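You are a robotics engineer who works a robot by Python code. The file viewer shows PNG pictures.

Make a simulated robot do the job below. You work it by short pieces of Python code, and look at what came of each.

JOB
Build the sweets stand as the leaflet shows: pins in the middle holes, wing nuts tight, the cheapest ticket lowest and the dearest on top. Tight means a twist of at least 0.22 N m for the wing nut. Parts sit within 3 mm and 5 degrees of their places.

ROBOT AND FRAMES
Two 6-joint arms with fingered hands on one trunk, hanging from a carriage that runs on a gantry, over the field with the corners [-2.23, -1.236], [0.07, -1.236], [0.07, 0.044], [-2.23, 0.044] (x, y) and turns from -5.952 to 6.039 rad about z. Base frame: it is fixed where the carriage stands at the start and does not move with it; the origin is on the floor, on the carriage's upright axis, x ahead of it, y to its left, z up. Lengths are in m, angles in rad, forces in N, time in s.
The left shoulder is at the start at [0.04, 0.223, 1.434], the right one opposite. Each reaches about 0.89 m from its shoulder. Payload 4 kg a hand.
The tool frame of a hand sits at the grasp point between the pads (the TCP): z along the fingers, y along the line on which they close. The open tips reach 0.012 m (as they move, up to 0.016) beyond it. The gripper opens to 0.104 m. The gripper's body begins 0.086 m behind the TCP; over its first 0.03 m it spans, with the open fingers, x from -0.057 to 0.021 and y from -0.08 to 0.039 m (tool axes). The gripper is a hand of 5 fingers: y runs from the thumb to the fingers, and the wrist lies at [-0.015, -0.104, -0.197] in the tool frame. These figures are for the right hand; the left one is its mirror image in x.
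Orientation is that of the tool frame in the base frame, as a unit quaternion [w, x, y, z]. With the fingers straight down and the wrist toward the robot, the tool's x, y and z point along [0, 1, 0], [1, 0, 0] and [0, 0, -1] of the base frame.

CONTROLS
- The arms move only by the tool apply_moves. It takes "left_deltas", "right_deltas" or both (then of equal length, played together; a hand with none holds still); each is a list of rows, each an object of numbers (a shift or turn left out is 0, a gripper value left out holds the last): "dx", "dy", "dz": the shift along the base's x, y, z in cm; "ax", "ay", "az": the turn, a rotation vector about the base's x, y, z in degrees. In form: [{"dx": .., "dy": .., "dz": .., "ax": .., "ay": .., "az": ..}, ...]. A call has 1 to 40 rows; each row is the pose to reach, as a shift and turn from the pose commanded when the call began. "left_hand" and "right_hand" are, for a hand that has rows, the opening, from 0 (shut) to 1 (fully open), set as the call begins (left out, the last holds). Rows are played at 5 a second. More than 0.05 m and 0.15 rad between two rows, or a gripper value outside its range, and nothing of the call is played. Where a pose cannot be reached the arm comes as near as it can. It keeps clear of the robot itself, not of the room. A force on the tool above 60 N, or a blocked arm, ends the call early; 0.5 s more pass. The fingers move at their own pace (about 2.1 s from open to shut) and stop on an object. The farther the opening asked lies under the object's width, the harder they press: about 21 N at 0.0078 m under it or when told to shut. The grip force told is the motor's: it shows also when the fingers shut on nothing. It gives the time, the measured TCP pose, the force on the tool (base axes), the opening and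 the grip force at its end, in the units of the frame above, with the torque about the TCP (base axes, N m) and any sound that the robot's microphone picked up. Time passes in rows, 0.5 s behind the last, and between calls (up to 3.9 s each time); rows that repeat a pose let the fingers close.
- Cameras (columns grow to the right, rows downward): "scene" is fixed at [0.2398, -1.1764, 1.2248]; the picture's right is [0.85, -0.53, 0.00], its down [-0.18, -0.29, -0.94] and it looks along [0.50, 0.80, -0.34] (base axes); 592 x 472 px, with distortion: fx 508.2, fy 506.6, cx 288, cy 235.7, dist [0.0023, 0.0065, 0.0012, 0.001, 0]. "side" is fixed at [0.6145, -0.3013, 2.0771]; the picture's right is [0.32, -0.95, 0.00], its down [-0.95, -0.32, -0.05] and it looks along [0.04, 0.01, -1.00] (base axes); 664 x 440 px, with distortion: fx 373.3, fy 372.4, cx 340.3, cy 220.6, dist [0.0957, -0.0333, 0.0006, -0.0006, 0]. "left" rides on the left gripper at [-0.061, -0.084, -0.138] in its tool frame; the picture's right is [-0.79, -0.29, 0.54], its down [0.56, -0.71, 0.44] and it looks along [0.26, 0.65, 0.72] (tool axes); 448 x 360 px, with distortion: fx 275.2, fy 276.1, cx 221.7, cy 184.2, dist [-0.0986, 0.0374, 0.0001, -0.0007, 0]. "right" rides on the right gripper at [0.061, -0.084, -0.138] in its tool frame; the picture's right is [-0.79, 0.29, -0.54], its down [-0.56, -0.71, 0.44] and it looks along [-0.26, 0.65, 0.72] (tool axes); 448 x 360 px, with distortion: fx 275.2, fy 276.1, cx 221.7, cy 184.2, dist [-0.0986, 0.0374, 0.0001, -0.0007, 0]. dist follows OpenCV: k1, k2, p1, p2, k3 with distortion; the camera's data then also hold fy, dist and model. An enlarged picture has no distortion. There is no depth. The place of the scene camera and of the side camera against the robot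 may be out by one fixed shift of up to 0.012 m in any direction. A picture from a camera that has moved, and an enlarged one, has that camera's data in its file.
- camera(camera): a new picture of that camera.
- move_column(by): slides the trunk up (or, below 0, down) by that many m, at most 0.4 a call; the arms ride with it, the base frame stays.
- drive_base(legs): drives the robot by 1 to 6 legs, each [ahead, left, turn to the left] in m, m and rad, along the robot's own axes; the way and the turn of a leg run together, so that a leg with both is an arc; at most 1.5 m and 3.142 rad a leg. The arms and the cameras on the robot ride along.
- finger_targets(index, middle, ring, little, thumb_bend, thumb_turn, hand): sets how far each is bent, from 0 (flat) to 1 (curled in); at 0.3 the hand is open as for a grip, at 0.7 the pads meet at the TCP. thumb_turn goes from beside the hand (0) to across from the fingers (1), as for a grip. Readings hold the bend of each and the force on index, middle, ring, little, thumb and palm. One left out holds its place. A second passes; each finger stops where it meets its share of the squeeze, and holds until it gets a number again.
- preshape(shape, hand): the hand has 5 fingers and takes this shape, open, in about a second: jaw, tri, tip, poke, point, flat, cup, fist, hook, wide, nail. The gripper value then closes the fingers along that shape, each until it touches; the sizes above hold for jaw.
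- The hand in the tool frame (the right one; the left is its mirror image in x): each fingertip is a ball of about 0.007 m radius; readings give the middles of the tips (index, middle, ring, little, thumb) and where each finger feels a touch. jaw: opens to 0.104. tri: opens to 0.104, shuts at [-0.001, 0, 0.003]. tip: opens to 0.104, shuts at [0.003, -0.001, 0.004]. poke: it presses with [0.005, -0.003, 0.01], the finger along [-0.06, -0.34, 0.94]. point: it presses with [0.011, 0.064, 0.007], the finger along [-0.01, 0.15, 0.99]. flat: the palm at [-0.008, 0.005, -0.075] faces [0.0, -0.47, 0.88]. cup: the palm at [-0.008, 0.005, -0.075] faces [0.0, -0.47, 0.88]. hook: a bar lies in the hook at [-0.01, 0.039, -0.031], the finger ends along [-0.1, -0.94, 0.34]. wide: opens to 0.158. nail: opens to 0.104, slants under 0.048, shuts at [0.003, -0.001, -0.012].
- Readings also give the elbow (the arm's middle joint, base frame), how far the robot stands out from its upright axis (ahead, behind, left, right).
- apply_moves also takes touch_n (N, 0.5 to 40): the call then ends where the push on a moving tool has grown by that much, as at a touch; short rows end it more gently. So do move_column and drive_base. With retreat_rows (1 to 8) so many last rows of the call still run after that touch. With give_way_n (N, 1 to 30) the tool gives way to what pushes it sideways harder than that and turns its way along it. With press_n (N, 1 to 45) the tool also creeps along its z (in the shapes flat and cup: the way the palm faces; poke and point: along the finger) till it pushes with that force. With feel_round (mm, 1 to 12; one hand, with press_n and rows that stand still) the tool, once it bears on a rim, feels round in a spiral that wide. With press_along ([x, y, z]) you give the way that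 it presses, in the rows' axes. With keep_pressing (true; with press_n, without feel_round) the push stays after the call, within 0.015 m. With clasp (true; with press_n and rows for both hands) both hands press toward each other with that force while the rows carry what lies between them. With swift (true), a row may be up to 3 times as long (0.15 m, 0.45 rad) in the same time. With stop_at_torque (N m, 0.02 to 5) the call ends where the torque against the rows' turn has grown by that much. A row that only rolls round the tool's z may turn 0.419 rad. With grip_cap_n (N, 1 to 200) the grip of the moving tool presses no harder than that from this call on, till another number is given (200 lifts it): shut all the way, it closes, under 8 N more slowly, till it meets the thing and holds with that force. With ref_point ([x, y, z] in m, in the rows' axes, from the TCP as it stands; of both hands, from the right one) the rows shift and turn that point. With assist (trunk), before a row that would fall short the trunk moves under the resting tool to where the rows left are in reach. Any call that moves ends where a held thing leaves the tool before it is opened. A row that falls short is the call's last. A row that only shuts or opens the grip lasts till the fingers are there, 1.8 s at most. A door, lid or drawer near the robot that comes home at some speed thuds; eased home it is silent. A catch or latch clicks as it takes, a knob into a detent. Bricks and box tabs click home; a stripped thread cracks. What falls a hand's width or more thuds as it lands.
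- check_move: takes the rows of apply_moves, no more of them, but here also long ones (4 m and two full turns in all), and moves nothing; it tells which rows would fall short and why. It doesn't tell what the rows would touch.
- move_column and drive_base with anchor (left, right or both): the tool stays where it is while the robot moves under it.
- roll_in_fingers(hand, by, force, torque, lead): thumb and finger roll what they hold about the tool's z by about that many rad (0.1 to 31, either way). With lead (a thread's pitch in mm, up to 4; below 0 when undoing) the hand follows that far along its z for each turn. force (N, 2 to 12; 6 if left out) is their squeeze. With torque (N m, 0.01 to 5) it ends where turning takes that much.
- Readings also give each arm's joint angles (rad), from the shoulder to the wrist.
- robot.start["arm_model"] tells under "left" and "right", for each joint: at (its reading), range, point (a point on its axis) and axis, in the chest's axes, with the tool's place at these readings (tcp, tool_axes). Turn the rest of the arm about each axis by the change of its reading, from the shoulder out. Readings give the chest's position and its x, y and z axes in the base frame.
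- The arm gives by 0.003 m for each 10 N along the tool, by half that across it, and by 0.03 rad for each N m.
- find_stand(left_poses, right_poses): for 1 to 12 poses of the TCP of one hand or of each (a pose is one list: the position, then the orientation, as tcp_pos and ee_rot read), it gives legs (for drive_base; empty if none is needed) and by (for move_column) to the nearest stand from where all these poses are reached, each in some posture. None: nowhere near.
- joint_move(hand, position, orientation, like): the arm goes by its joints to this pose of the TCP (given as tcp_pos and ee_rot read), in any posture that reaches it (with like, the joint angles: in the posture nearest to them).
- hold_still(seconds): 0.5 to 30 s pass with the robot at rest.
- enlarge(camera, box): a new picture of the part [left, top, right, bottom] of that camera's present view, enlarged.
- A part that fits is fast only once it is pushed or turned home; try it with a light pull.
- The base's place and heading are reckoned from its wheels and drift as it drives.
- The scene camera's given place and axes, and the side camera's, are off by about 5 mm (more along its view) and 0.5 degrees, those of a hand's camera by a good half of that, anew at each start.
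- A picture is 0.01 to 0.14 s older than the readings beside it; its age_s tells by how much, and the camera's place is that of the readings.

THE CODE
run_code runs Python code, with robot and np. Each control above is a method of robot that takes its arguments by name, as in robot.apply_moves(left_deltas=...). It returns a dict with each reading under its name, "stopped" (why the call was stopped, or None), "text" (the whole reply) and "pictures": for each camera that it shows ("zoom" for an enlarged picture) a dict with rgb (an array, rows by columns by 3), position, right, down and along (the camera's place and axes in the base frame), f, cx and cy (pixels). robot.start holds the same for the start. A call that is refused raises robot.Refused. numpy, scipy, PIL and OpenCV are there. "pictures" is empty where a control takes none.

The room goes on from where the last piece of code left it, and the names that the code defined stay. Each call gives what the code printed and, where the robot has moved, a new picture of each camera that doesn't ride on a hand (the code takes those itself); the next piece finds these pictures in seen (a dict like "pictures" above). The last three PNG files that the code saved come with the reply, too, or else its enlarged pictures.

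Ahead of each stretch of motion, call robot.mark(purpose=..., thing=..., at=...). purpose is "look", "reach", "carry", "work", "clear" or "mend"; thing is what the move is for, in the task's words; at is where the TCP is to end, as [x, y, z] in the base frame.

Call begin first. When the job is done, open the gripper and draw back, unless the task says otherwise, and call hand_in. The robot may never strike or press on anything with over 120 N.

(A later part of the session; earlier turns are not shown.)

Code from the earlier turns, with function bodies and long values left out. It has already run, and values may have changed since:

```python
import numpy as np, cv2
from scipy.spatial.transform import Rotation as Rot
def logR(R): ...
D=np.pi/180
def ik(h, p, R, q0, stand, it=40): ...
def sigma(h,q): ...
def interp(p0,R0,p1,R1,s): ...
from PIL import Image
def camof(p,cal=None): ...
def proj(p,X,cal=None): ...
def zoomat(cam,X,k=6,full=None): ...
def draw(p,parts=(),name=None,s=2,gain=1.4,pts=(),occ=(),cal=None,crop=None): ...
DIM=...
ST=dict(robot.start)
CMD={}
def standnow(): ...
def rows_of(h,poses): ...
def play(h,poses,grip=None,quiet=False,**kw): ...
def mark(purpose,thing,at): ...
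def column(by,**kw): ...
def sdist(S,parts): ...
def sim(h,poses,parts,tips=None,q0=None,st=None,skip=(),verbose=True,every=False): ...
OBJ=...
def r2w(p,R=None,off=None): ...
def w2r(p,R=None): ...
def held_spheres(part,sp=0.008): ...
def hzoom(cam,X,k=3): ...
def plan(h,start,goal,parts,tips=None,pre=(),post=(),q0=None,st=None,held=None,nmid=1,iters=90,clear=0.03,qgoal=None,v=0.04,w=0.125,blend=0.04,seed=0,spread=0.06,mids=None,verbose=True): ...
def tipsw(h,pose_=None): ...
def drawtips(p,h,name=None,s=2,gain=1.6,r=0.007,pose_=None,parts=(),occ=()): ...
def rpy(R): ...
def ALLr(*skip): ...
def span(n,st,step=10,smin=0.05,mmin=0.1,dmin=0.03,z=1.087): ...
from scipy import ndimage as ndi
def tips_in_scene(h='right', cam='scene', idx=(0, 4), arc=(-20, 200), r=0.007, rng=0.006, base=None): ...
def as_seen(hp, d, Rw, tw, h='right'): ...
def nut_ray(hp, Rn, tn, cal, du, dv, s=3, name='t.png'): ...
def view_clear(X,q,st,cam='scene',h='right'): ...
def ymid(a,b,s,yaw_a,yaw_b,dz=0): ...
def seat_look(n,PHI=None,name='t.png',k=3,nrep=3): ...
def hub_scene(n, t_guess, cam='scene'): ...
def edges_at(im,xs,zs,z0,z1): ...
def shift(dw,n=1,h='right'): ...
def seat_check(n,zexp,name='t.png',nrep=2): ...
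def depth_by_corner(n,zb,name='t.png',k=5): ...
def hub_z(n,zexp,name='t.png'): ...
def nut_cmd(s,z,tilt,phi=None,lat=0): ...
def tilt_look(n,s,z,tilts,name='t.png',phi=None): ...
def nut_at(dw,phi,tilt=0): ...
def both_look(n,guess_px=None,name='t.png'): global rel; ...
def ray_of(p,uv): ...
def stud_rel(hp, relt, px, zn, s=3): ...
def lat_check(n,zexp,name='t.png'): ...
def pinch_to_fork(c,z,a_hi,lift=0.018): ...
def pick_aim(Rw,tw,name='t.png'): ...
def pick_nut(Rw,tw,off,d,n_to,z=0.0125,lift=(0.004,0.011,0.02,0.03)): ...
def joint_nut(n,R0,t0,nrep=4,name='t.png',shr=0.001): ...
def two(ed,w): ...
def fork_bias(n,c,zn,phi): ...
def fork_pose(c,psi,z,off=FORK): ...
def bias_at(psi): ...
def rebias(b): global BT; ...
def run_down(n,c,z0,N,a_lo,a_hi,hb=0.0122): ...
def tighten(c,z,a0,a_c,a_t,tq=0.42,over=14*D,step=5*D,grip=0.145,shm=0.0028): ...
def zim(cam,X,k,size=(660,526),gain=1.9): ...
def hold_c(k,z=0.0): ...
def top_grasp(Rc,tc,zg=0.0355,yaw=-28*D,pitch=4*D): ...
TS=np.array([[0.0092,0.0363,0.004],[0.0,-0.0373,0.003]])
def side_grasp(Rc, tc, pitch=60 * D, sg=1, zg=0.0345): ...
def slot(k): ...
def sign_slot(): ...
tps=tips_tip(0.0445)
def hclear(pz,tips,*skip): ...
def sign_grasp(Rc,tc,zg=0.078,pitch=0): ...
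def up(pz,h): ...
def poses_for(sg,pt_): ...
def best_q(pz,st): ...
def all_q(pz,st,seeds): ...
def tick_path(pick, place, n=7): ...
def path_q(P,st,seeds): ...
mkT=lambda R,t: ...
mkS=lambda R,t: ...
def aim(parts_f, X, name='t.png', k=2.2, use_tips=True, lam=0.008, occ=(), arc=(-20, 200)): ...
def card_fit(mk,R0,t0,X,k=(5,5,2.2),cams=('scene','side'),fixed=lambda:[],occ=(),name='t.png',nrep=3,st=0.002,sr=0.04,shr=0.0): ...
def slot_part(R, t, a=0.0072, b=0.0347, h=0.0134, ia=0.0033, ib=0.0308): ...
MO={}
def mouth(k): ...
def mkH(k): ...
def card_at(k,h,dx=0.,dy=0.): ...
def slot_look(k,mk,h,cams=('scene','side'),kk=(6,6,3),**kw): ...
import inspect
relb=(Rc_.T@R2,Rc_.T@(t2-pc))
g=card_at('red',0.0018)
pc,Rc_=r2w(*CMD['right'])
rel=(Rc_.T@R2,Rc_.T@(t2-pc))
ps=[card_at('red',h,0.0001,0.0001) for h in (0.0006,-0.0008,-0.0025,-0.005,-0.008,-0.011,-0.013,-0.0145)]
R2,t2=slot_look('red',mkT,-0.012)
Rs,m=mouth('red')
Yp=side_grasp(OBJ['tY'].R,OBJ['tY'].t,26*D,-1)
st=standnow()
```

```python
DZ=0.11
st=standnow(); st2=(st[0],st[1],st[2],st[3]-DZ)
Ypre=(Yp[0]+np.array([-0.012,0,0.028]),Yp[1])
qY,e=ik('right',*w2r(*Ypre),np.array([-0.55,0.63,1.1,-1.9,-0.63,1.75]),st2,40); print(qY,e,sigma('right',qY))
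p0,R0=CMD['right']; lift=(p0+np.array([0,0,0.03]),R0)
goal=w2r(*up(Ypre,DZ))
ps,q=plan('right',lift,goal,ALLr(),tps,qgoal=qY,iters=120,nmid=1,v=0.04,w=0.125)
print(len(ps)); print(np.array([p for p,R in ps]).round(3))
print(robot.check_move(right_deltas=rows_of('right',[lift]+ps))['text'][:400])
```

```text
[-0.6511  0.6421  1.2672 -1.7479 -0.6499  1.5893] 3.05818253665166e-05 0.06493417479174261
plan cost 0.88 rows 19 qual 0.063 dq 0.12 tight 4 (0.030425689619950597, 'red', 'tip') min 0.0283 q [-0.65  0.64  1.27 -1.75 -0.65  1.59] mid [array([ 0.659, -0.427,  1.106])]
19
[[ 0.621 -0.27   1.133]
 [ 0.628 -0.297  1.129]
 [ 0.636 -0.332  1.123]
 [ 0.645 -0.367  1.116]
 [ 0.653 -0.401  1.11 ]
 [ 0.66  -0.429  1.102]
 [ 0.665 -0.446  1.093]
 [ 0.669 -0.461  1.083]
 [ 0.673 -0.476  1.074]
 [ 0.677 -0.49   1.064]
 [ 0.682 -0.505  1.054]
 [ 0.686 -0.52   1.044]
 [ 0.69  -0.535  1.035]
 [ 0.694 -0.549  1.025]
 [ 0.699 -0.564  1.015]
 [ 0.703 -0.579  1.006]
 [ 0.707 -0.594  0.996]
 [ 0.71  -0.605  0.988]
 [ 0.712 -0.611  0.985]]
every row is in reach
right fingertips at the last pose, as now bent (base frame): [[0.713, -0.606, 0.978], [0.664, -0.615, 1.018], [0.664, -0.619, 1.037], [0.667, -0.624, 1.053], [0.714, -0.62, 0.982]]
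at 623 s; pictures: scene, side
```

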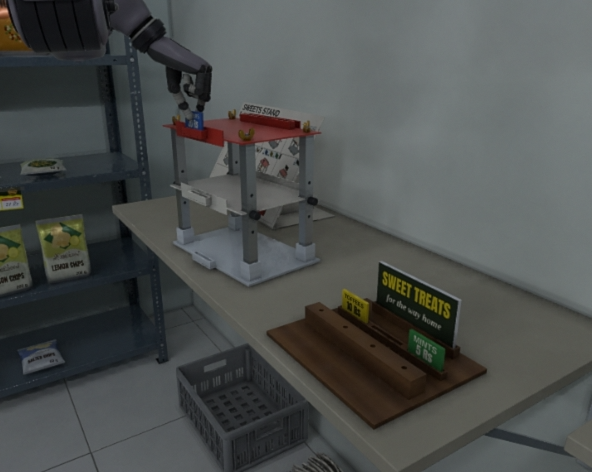

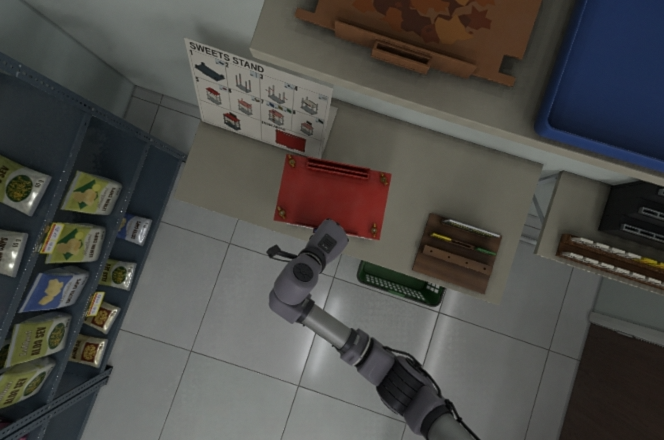

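```python
mark('clear','blue ticket WAFERS 20',lift[0])
p0,R0=CMD['right']
r=play('right',[(p0,R0),(p0+[0,0,0.0005],R0),(p0+[0,0,0.006],R0),(p0+[0,0,0.018],R0),lift],grip=0.3)
print('-----')
pic=zoomat('scene',MO['red'][1]+[0,0,0.02],6); Image.fromarray(draw(pic,[OBJ['tB'],mkH('red')],None,s=1,gain=1.8)).save('a.png')
```

```text
t=625.8 right p [ 0.6161 -0.2561  1.1354] err mm [-2.1  0.7 -0.4] deg [0. 0. 0.] F [0.6, 0.9, 0.2] T [-0.03, 0.0, 0.03] w 0.0314 g 0.0 ff [0.0, 0.0, 0.0, 0.0, 0.0, 0.0] q [ 0.58  0.05  1.14 -0.66 -1.7   1.52] chest z 1.5398 stopped None
    {"right joints allow a turn about the tool's z of": [1.047, -3.491]}
-----
at 626 s; pictures: scene, side, a.png
```

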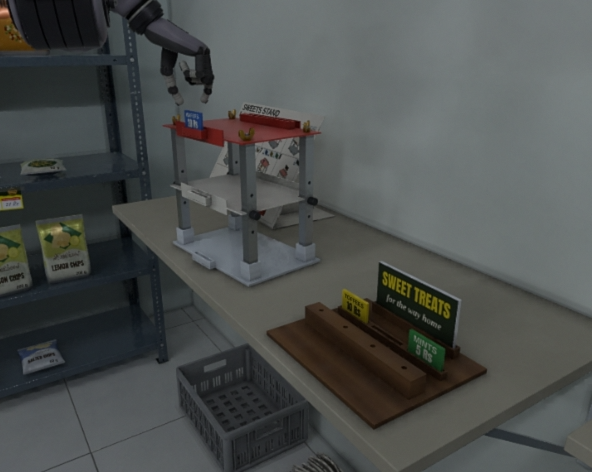

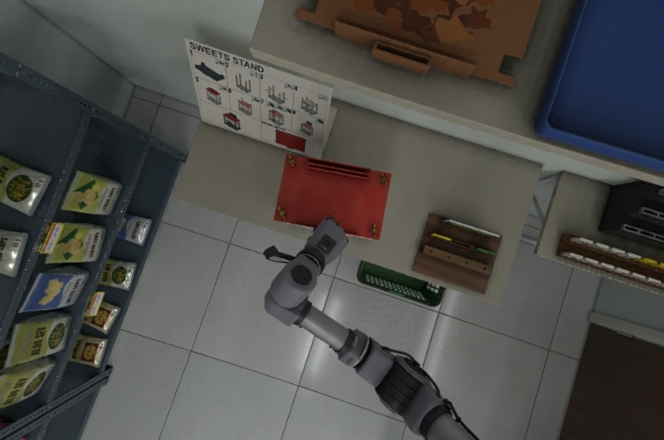

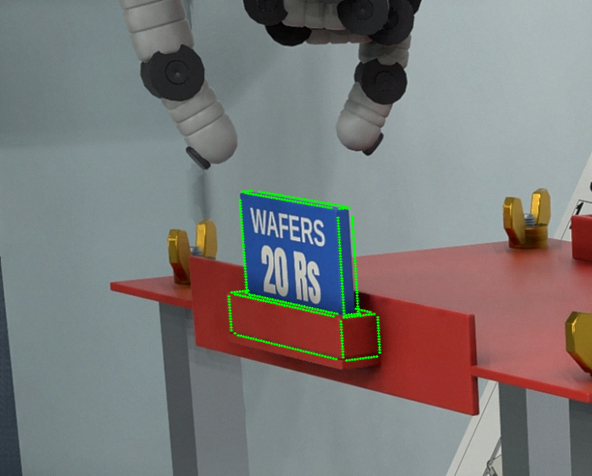

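```python
assert 'every row' in robot.check_move(right_deltas=rows_of('right',ps))['text']
mark('reach','yellow ticket TOFFEES 10',w2r(*Yp)[0])
r=play('right',ps,grip=0.75)
if r['stopped'] is None:
    column(-DZ)
print(r2w(*CMD['right'])[0],Ypre[0]); print(ST['right_tips'] if 'right_tips' in ST else list(ST.keys()))
```

```text
t=630.0 right p [ 0.7108 -0.6106  0.9844] err mm [-1.1 -0.1 -0.3] deg [ 0.22  0.13 -0.01] F [-0.2, -0.8, 0.3] T [0.04, 0.01, 0.03] w 0.0774 g 0.1 ff [0.0, 0.0, 0.0, 0.0, 0.0, 0.1] q [-0.65  0.64  1.26 -1.76 -0.65  1.61] chest z 1.5398 stopped None
    {"right joints allow a turn about the tool's z of": [1.92, -0.524]}
stand [ 0.0654 -0.693   1.2959  1.4315] None
[ 0.7137 -0.6164  0.8745] [ 0.7156 -0.6155  0.8747]
['stopped', 'text', 't', 'left_tcp_pos', 'left_ee_rot', 'left_force', 'left_wrist_torque', 'left_width', 'left_grip_force', 'left_shape', 'left_bend', 'left_finger forces', 'left_fingertips', 'left_joint angles', 'left_elbow', 'right_tcp_pos', 'right_ee_rot', 'right_force', 'right_wrist_torque', 'right_width', 'right_grip_force', 'right_shape', 'right_bend', 'right_finger forces', 'right_fingertips', 'right_joint angles', 'right_elbow', 'trunk travel left (down, up)', 'robot x, y, heading', 'stands out', 'chest position', 'chest axes', 'pictures', 'arm_model', "left joints allow a turn about the tool's z of", 'left_touch', 'left_mean force', 'right_mean force', 'stopped in row 10 (left hand)', "right joints allow a turn about the tool's z of", 'right_touch', 'stopped in row 8 (right hand)', 'stopped in row 2 (right hand)', 'stopped in row 7 (right hand)', 'stopped in row 4 (right hand)', 'stopped in row 20 (right hand)', 'stopped in row 5 (right hand)', 'stopped in row 15 (right hand)', 'stopped in row 10 (right hand)']
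at 632 s; pictures: scene, side
```

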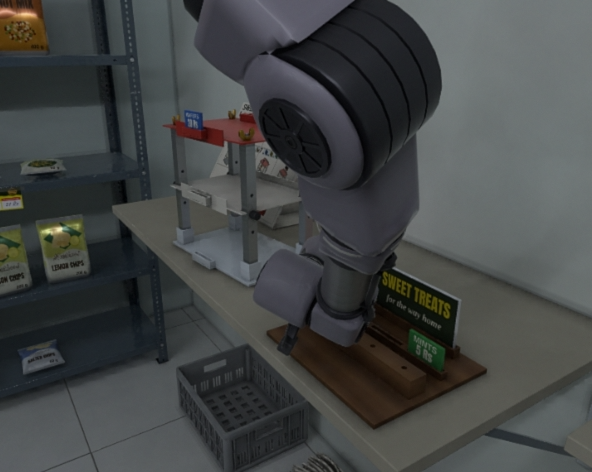

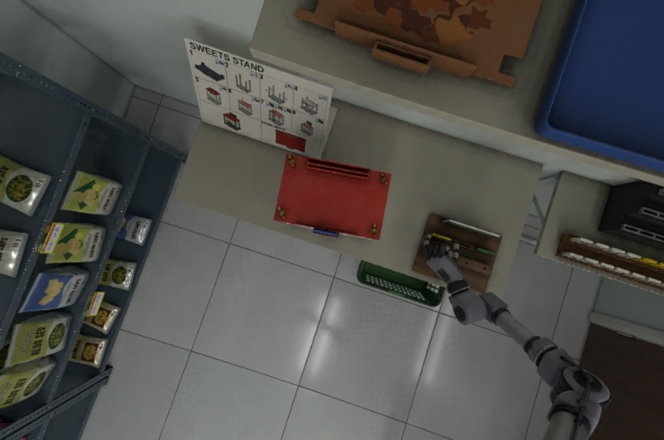

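```python
XY=OBJ['tY'].t+[0,0,0.03]
OFF=aim(lambda:[OBJ['tY'],OBJ['rack'],OBJ['sign'],OBJ['tGr']],XY,k=1.6)
d,v,p=tips_in_scene(cam='side',arc=(0,360)); print(d*1000)
Image.fromarray(drawtips(p,'right',s=2,gain=2)).save('b.png')
print(tipsw('right',CMD['right']))
```

```text
139 true-cmd [-3.44 -1.94  0.28] [-0.02 -0.1   0.12]
139 true-cmd [-3.41 -1.91  0.27] [-0.02 -0.1   0.12]
139 true-cmd [-3.4  -1.91  0.27] [-0.02 -0.1   0.13]
tips [(np.float64(-2.6), np.float64(0.4), np.float64(3.65)), (np.float64(1.8), np.float64(-2.2), np.float64(3.56))] joint -2.6 -0.2
[2.5467 0.5579 0.0534]
[[ 0.7153 -0.5698  0.8699]
 [ 0.6761 -0.6218  0.904 ]
 [ 0.6755 -0.627   0.9209]
 [ 0.6765 -0.6299  0.9383]
 [ 0.7137 -0.663   0.8679]]
at 632 s; pictures: t.png, b.png
```

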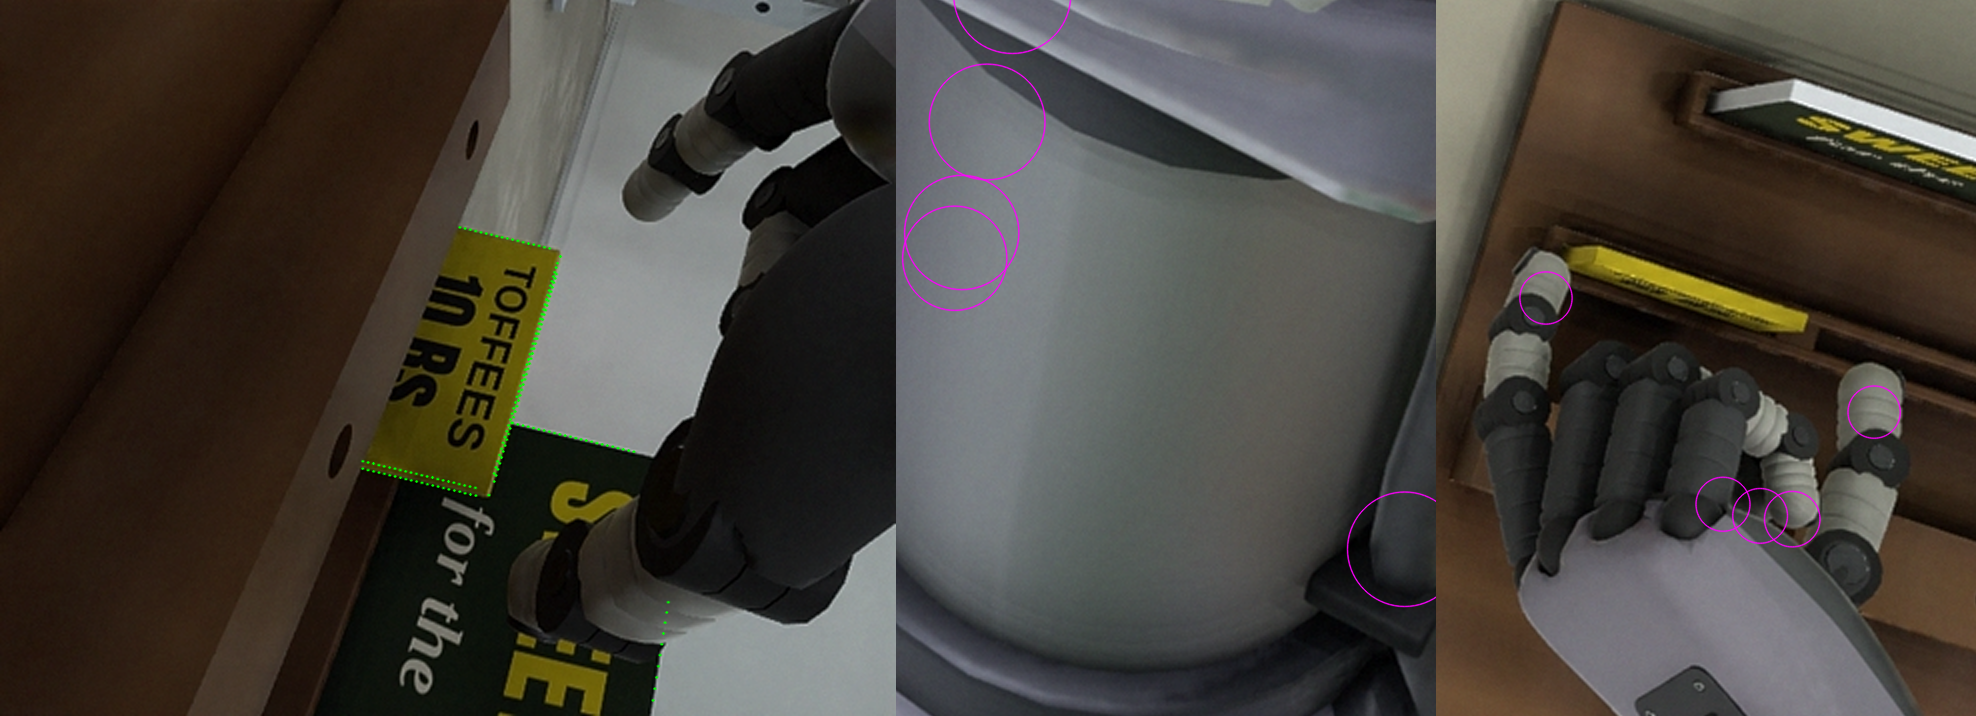

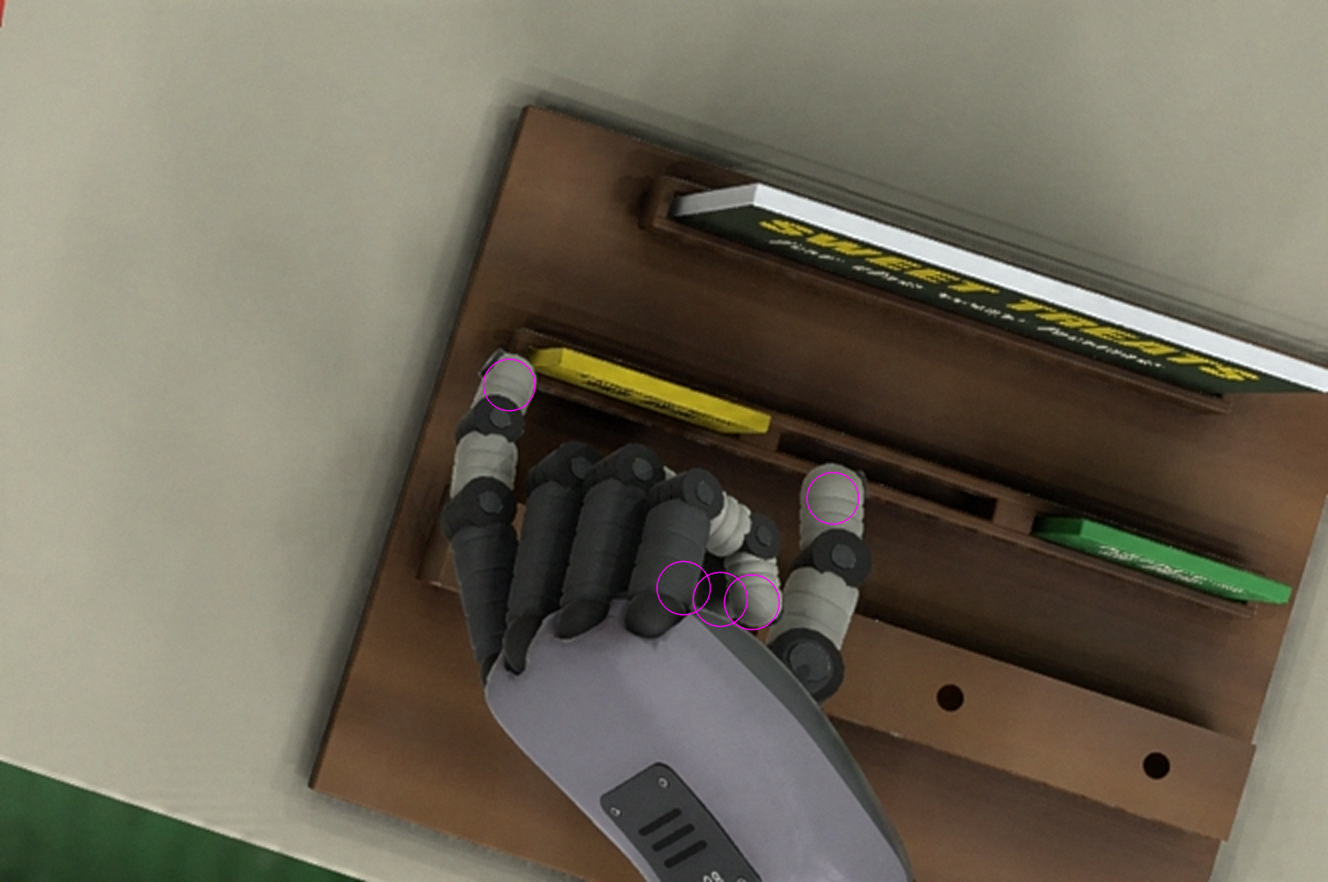

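```python
def balls_side(card=None,rs=(0.007,0.008),cam='side',name='b.png',rng=0.005,half=100):
    T=tipsw('right',CMD['right'])[[0,4]]; p=zoomat(cam,T.mean(0),6); o,Rc=camof(p)
    g=p['rgb'].astype(float).mean(2); gx=ndi.gaussian_filter(g,1.0,order=(0,1)); gy=ndi.gaussian_filter(g,1.0,order=(1,0))
    zt=r2w(*CMD['right'])[1][:,2]; out=[]; G=np.arange(-rng,rng+1e-9,0.0002); s=3
    im=cv2.resize(np.clip(p['rgb']*1.6,0,255).astype(np.uint8),None,fx=s,fy=s,interpolation=cv2.INTER_CUBIC)
    for X,r in zip(T,rs):
        u0=proj(p,X); dx=(proj(p,X+[0.001,0,0])-u0)*1000; dy=(proj(p,X+[0,0.001,0])-u0)*1000
        rp=r*p['f']/((X-o)@Rc[:,2]); f=proj(p,X+zt*0.001)-u0; a0=np.arctan2(f[1],f[0]); a=a0+np.radians(np.arange(-half,half+1,5)); N=np.stack([np.cos(a),np.sin(a)],1)
        U=u0+G[:,None,None,None]*dx+G[None,:,None,None]*dy+rp*N[None,None]
        S=-(ndi.map_coordinates(gx,[U[...,1],U[...,0]],order=1)*N[:,0]+ndi.map_coordinates(gy,[U[...,1],U[...,0]],order=1)*N[:,1])
        S=np.clip(S,-3,12).mean(2); i,j=np.unravel_index(S.argmax(),S.shape); d=np.array([G[i],G[j],0]); out.append(d)
        c=(proj(p,X+d)+0.5)*s-0.5; cv2.circle(im,(int(c[0]*16),int(c[1]*16)),int(rp*s*16),(255,0,255),1,cv2.LINE_AA,4)
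        print('ball',(d*1000).round(1),round(S.max(),1),'' if card is None else ('in card frame',((X+d-card.t)@card.R*1000).round(1)))
    if card is not None:
        for a,b in card.E:
            if min((a-card.t)@card.R[:,2],(b-card.t)@card.R[:,2])>0.04:
                A=((proj(p,a)+0.5)*s-0.5)*16; B=((proj(p,b)+0.5)*s-0.5)*16; cv2.line(im,tuple(A.astype(int)),tuple(B.astype(int)),(0,255,255),1,cv2.LINE_AA,4)
    c=((proj(p,T.mean(0))+0.5)*s).astype(int); Image.fromarray(im[max(0,c[1]-300):c[1]+300,max(0,c[0]-450):c[0]+450]).save(name)
    return np.array(out)
dB=balls_side(OBJ['tY']); print(ST['right_fingertips'])
```

```text
ball [ 1.2 -0.4  0. ] 10.0 ('in card frame', array([-12. ,  45.2,  63.4]))
ball [1.6 0.6 0. ] 10.5 ('in card frame', array([-13.5, -46.9,  61.4]))
[[0.0093, 0.0457, 0.0037], [-0.0105, -0.0038, -0.0468], [-0.0259, -0.007, -0.0548], [-0.0422, -0.0078, -0.0616], [0.0, -0.047, 0.0026]]
at 632 s; pictures: b.png
```

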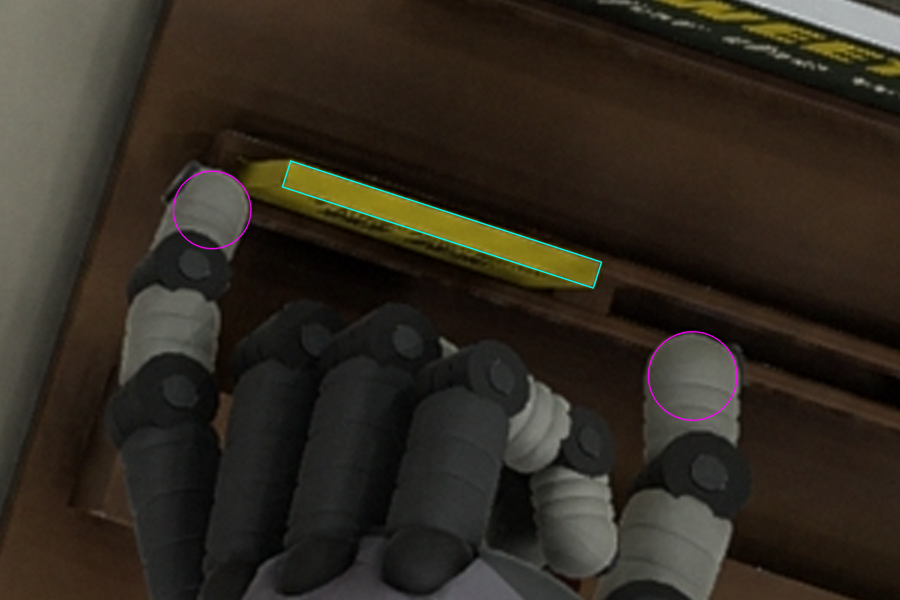

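```python
d=np.array([0.0124,0.0008,-0.028])
pc,Rc_=r2w(*CMD['right'])
ps=[w2r(pc+d*np.array(a),Rc_) for a in ((0.45,0.45,0.3),(0.85,0.85,0.7),(1,1,0.95),(1,1,1))]
mark('reach','yellow ticket TOFFEES 10',ps[-1][0])
r=play('right',ps,grip=0.68)
dB=balls_side(OBJ['tY']); print(ST['right_fingertips'])
hp=hzoom('right',OBJ['tY'].t+[0,0,0.03],1.6); Image.fromarray(draw(hp,[OBJ['tY'],OBJ['sign']],None,s=2,gain=1.8)).save('a.png')
```

```text
t=633.2 right p [ 0.7235 -0.6105  0.8465] err mm [1.  0.1 0. ] deg [ 0.06  0.   -0.1 ] F [-0.4, 0.2, 0.3] T [-0.01, 0.02, 0.01] w 0.0728 g 0.1 ff [0.0, 0.0, 0.1, 0.0, 0.0, 0.1] q [-0.55  0.62  1.1  -1.93 -0.63  1.76] chest z 1.4314 stopped None
    {"right joints allow a turn about the tool's z of": [1.745, -0.524]}
ball [2.4 0.6 0. ] 10.6 ('in card frame', array([ 1.4, 43.3, 34.9]))
ball [2.  0.8 0. ] 8.5 ('in card frame', array([  0. , -42. ,  33.6]))
[[0.0094, 0.042, 0.0038], [-0.0099, -0.0038, -0.0471], [-0.0259, -0.007, -0.0548], [-0.0422, -0.0078, -0.0616], [0.0, -0.043, 0.0032]]
at 633 s; pictures: scene, side, b.png, a.png
```

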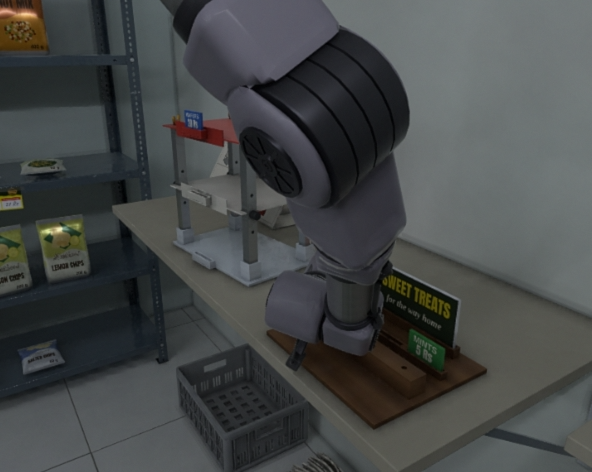

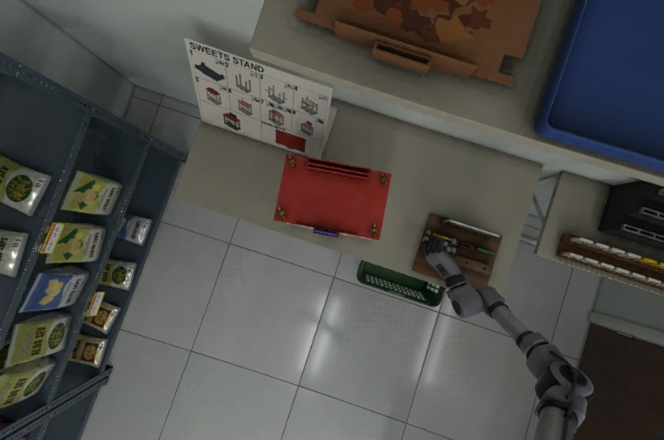

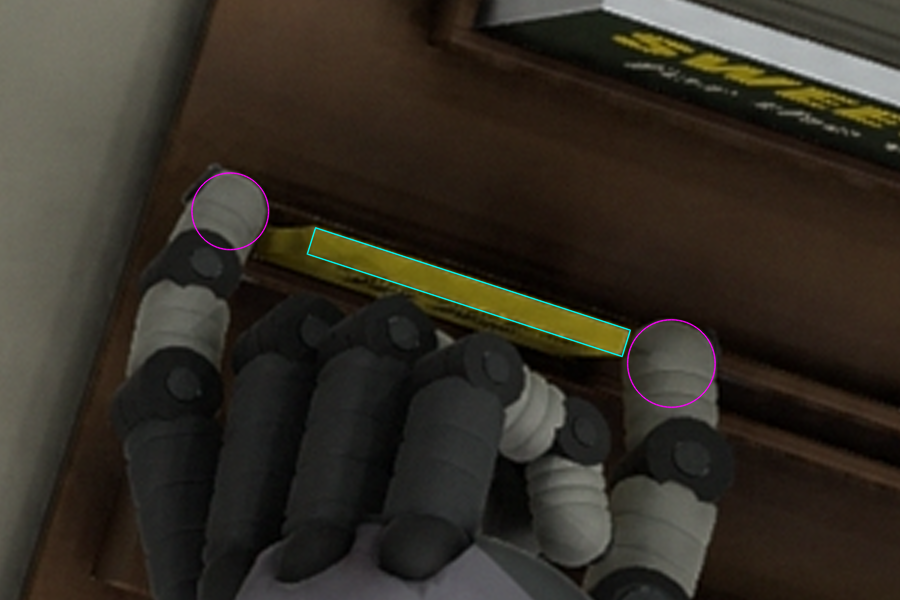

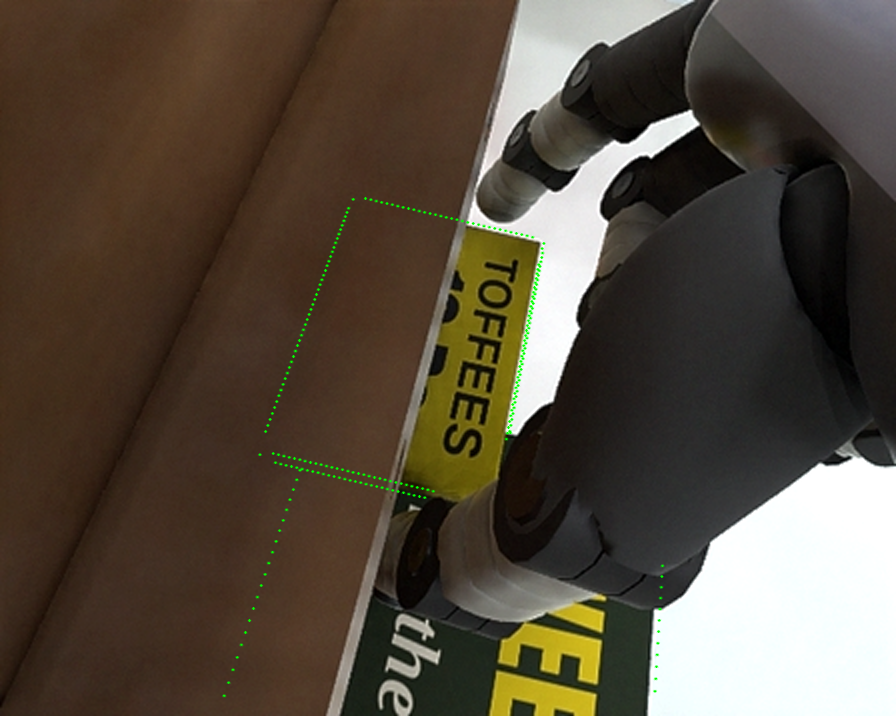

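```python
ps=shift([-0.0007,0.0002,0.0003])*3
mark('reach','yellow ticket TOFFEES 10',ps[-1][0])
r=play('right',ps,grip=0.0,grip_cap_n=8)
dB=balls_side(OBJ['tY']); print(ST['right_fingertips'])
hp=hzoom('right',OBJ['tY'].t+[0,0,0.03],1.6); Image.fromarray(draw(hp,[OBJ['tY'],OBJ['sign']],None,s=2,gain=1.8)).save('a.png')
```

```text
t=635.1 right p [ 0.7228 -0.6088  0.8471] err mm [1.  1.6 0.3] deg [-0. -0. -0.] F [0.2, 0.4, 0.9] T [0.0, -0.03, 0.0] w 0.0551 g 8.0 ff [7.6, 0.0, 0.0, 0.1, 7.6, 0.1] q [-0.55  0.61  1.1  -1.93 -0.63  1.76] chest z 1.4314 stopped None
    {'left_mean force': [0.14, -0.2, 0.05], 'right_mean force': [-0.07, -0.08, -0.36], 'right_touch': [[0.0081, 0.0269, 0.0039], None, None, None, [-0.0007, -0.0322, 0.0028]], "right joints allow a turn about the tool's z of": [1.745, -0.524]}
ball [1. 1. 0.] 8.3 ('in card frame', array([ 0. , 34.4, 35. ]))
ball [1.6 1.6 0. ] 8.4 ('in card frame', array([ -0.6, -35.9,  35.1]))
[[0.008, 0.0326, 0.0045], [-0.0097, -0.0038, -0.0546], [-0.0273, -0.006, -0.0632], [-0.0421, -0.0091, -0.0684], [-0.0007, -0.0378, 0.0031]]
at 635 s; pictures: scene, side, b.png, a.png
```

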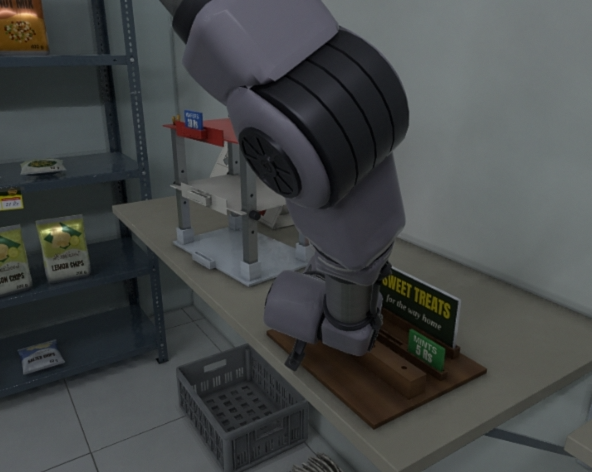

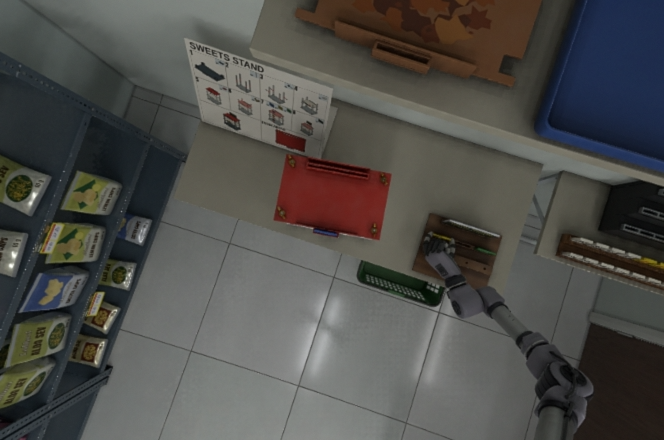

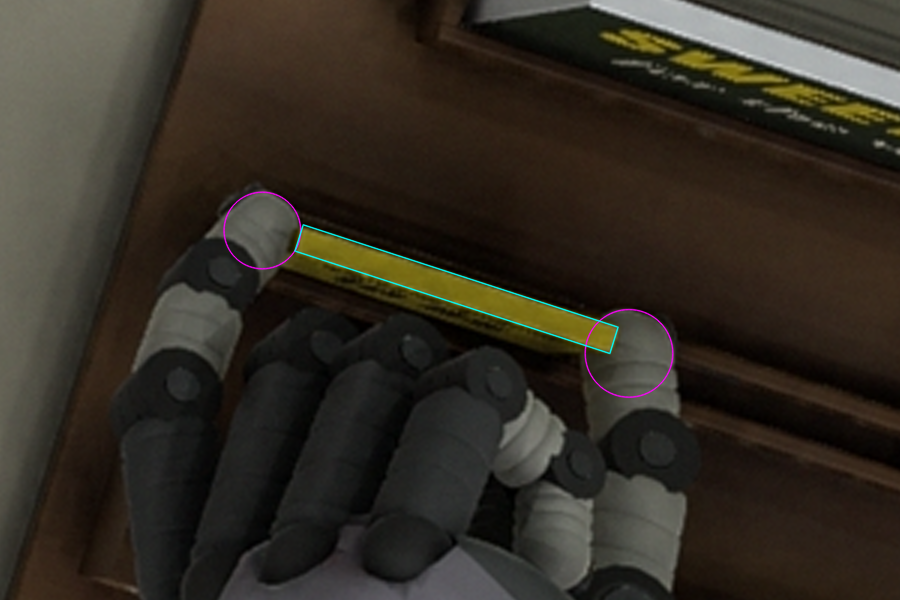

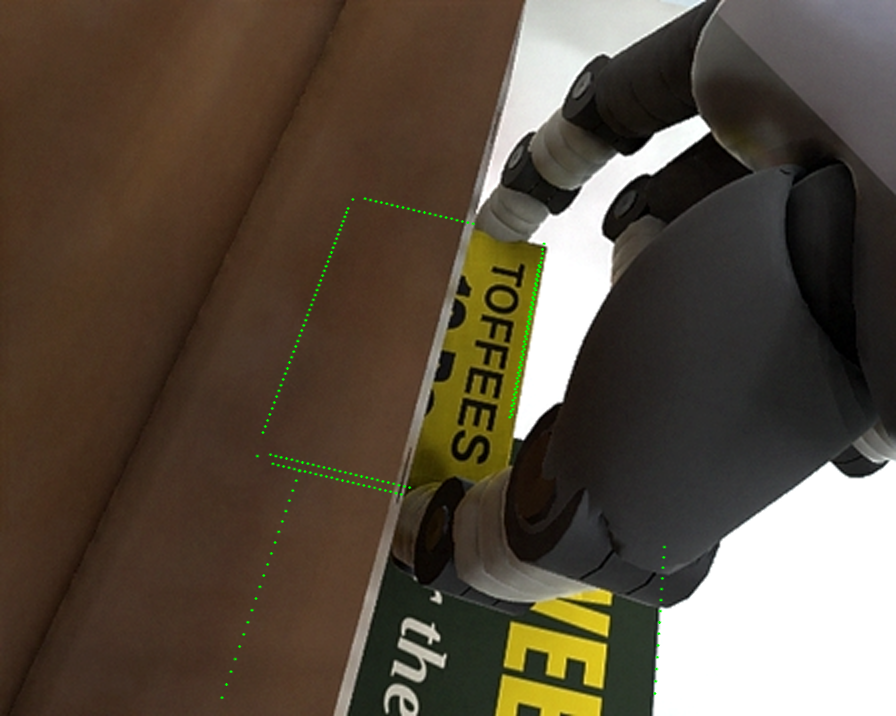

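```python
pc,Rc_=r2w(*CMD['right']); rel=(Rc_.T@OBJ['tY'].R,Rc_.T@(OBJ['tY'].t+[0,-0.0006,0]-pc)); OFFN=np.zeros(3)
held=held_spheres(mkT(*rel)); tpsY=ST['right_fingertips']
def carry_plan(k,key,hov=0.007,back=0.03,lift_h=0.035,qg=None,mids=None,seed=0,iters=150,nmid=1):
    p0,R0=CMD['right']; g=card_at(k,hov); a=card_at(k,hov+0.003,-back,-back*0.6); l=(p0+[0,0,lift_h],R0)
    ps,q=plan('right',l,a,ALLr(key),tpsY,held=held,post=[g],qgoal=qg,iters=iters,nmid=nmid,mids=mids,seed=seed)
    return [(p0+[0,0,h],R0) for h in (0.003,0.009,0.02)]+[l]+ps,q
ps,q=carry_plan('white','tY',qg=np.array([0.07,0.12,1.33,-1.13,-0.46,0.15]))
print(np.array([p for p,R in ps]).round(3))
sim('right',ps,ALLr('tY'),tpsY)
print(robot.check_move(right_deltas=rows_of('right',ps))['text'][:300])
```

```text
plan cost 0.67 rows 15 qual 0.046 dq 0.23 tight 2 (0.0304259969944648, 'rack', 'held') min 0.0095 q [-0.02  0.05  1.51 -1.07 -0.52  0.02] mid [array([ 0.513, -0.428,  0.97 ])]
[[ 0.722 -0.61   0.85 ]
 [ 0.722 -0.61   0.856]
 [ 0.722 -0.61   0.867]
 [ 0.722 -0.61   0.882]
 [ 0.712 -0.602  0.886]
 [ 0.691 -0.584  0.895]
 [ 0.665 -0.56   0.906]
 [ 0.638 -0.537  0.917]
 [ 0.611 -0.514  0.929]
 [ 0.585 -0.491  0.94 ]
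 [ 0.558 -0.468  0.951]
 [ 0.533 -0.444  0.962]
 [ 0.526 -0.41   0.973]
 [ 0.542 -0.378  0.979]
 [ 0.561 -0.346  0.984]
 [ 0.58  -0.314  0.989]
 [ 0.598 -0.283  0.994]
 [ 0.598 -0.268  1.001]
 [ 0.587 -0.277  1.002]]
{'n': 19, 'err': np.float64(0.0001), 'margin': np.float64(0.41), 'sigma': np.float64(0.046), 'dq': np.float64(0.15), 'clear': (0, 0.0169, 'rack', 'finger'), 'q': array([-0.02,  0.05,  1.51, -1.07, -0.52,  0.02])}
every row is in reach
right fingertips at the last pose, as now bent (base frame): [[0.585, -0.244, 0.997], [0.544, -0.287, 1.035], [0.545, -0.292, 1.053], [0.547, -0.297, 1.068], [0.594, -0.314, 0.997]]
at 635 s; pictures: scene, side
```

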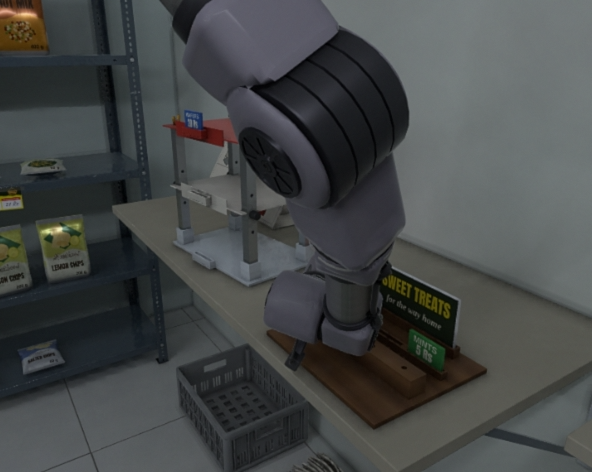

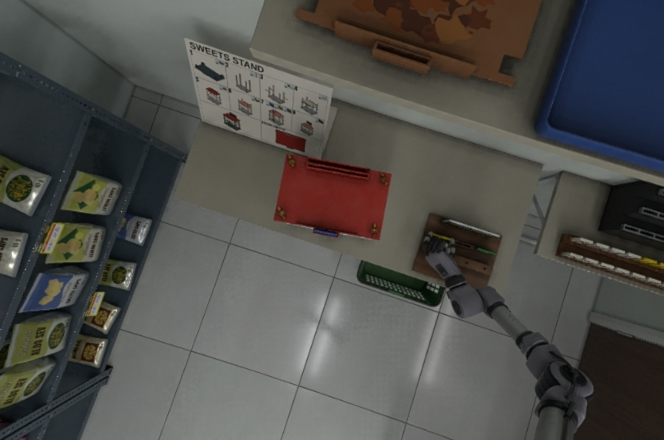

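```python
def carry_plan(k,key,hov=0.008,back=0.025,lift_h=0.035,qg=None,mids=None,seed=0,iters=150,nmid=1,clear=0.025):
    p0,R0=CMD['right']; g=card_at(k,hov); a=card_at(k,hov+0.004,-back,-back*1.0); l=(p0+[0,0,lift_h],R0)
    ps,q=plan('right',l,g,ALLr(key),tpsY,held=held,post=[a],qgoal=qg,iters=iters,nmid=nmid,mids=mids,seed=seed,clear=clear)
    return [(p0+[0,0,h],R0) for h in (0.003,0.009,0.02)]+[l]+ps,q
ps,q=carry_plan('white','tY',qg=np.array([0.07,0.12,1.33,-1.13,-0.46,0.15]))
print(np.array([p for p,R in ps]).round(3))
sim('right',ps,ALLr('tY'),tpsY)
def held_clear(ps,*skip):
    A=ALLr(*skip); out=[]
    for p,R in ps:
        S=held.copy(); S[:,:3]=S[:,:3]@R.T+p; out.append(round(sdist(S,A)[0]*1000))
    return out
print(held_clear(ps,'tY'))
print(robot.check_move(right_deltas=rows_of('right',ps))['text'][:300])
```

```text
plan cost 0.73 rows 14 qual 0.045 dq 0.23 tight 12 (0.005704590206172624, 'white', 'held') min 0.0041 q [ 0.07  0.1   1.4  -1.05 -0.5   0.05] mid [array([ 0.54 , -0.399,  0.99 ])]
[[ 0.722 -0.61   0.85 ]
 [ 0.722 -0.61   0.856]
 [ 0.722 -0.61   0.867]
 [ 0.722 -0.61   0.882]
 [ 0.713 -0.6    0.887]
 [ 0.696 -0.58   0.897]
 [ 0.673 -0.554  0.911]
 [ 0.651 -0.528  0.924]
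 [ 0.629 -0.502  0.937]
 [ 0.606 -0.476  0.951]
 [ 0.584 -0.45   0.964]
 [ 0.561 -0.424  0.978]
 [ 0.55  -0.391  0.989]
 [ 0.559 -0.357  0.995]
 [ 0.575 -0.323  0.999]
 [ 0.591 -0.29   1.002]
 [ 0.606 -0.266  1.002]
 [ 0.615 -0.255  1.   ]]
{'n': 18, 'err': np.float64(0.0001), 'margin': np.float64(0.45), 'sigma': np.float64(0.045), 'dq': np.float64(0.17), 'clear': (0, 0.0169, 'rack', 'finger'), 'q': array([ 0.07,  0.1 ,  1.4 , -1.05, -0.5 ,  0.05])}
[-6, -4, 6, 22, 27, 25, 35, 50, 76, 67, 75, 81, 87, 65, 39, 20, 6, 4]
every row is in reach
right fingertips at the last pose, as now bent (base frame): [[0.613, -0.222, 0.995], [0.571, -0.265, 1.033], [0.572, -0.27, 1.051], [0.574, -0.275, 1.066], [0.622, -0.292, 0.995]]
at 635 s; pictures: scene, side
```

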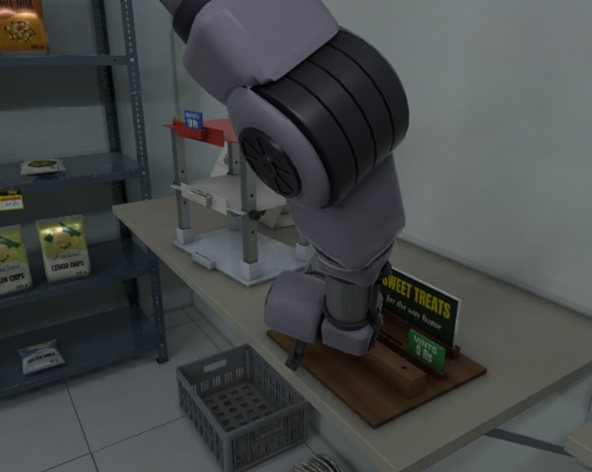

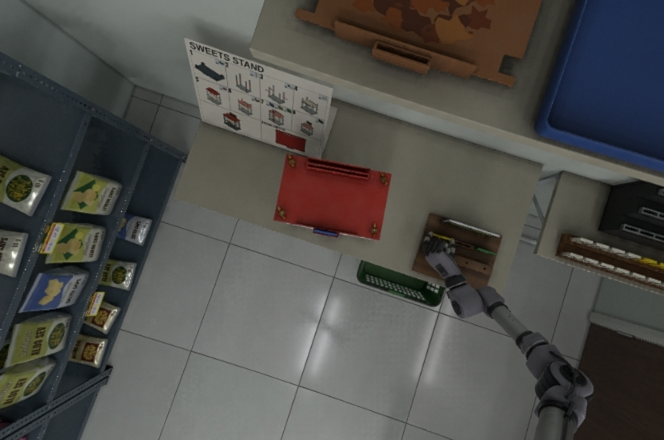

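```python
mark('carry','yellow ticket TOFFEES 10',card_at('white',-0.0128)[0])
r=play('right',ps)
R2,t2=slot_look('white',mkT,0.008)
```

```text
t=639.2 right p [ 0.6148 -0.2522  0.9988] err mm [ 0.2  3.  -1.2] deg [-0.14  0.14  0.08] F [-0.4, -0.3, -0.4] T [0.0, 0.04, 0.01] w 0.0547 g 7.8 ff [7.1, 0.1, 0.0, 0.0, 7.1, 0.1] q [ 0.07  0.1   1.4  -1.05 -0.49  0.05] chest z 1.4314 stopped None
    {'right_touch': [[0.0073, 0.0273, 0.0039], None, None, None, [0.0022, -0.0324, 0.003]], "right joints allow a turn about the tool's z of": [0.0, 0.0]}
778 [ 0.6168 -0.2623  0.9586] [-4.04 -1.74 -1.09] [-1.02  0.03  7.7 ] hand [-3.7 -1.6 -2. ]
803 [ 0.6171 -0.2605  0.9585] [-3.68  0.14 -1.19] [-0.66 -0.48  8.68] hand [-3.9 -0.1 -1.9]
744 [ 0.6167 -0.2629  0.9575] [-4.06 -2.34 -2.18] [ 0.58 -0.11  6.82] hand [-2.3 -1.7 -2.3]
off slot mm [-3.63  0.64  6.81] rpy [-0.66 -0.48  0.89]
at 639 s; pictures: scene, side, t.png
```

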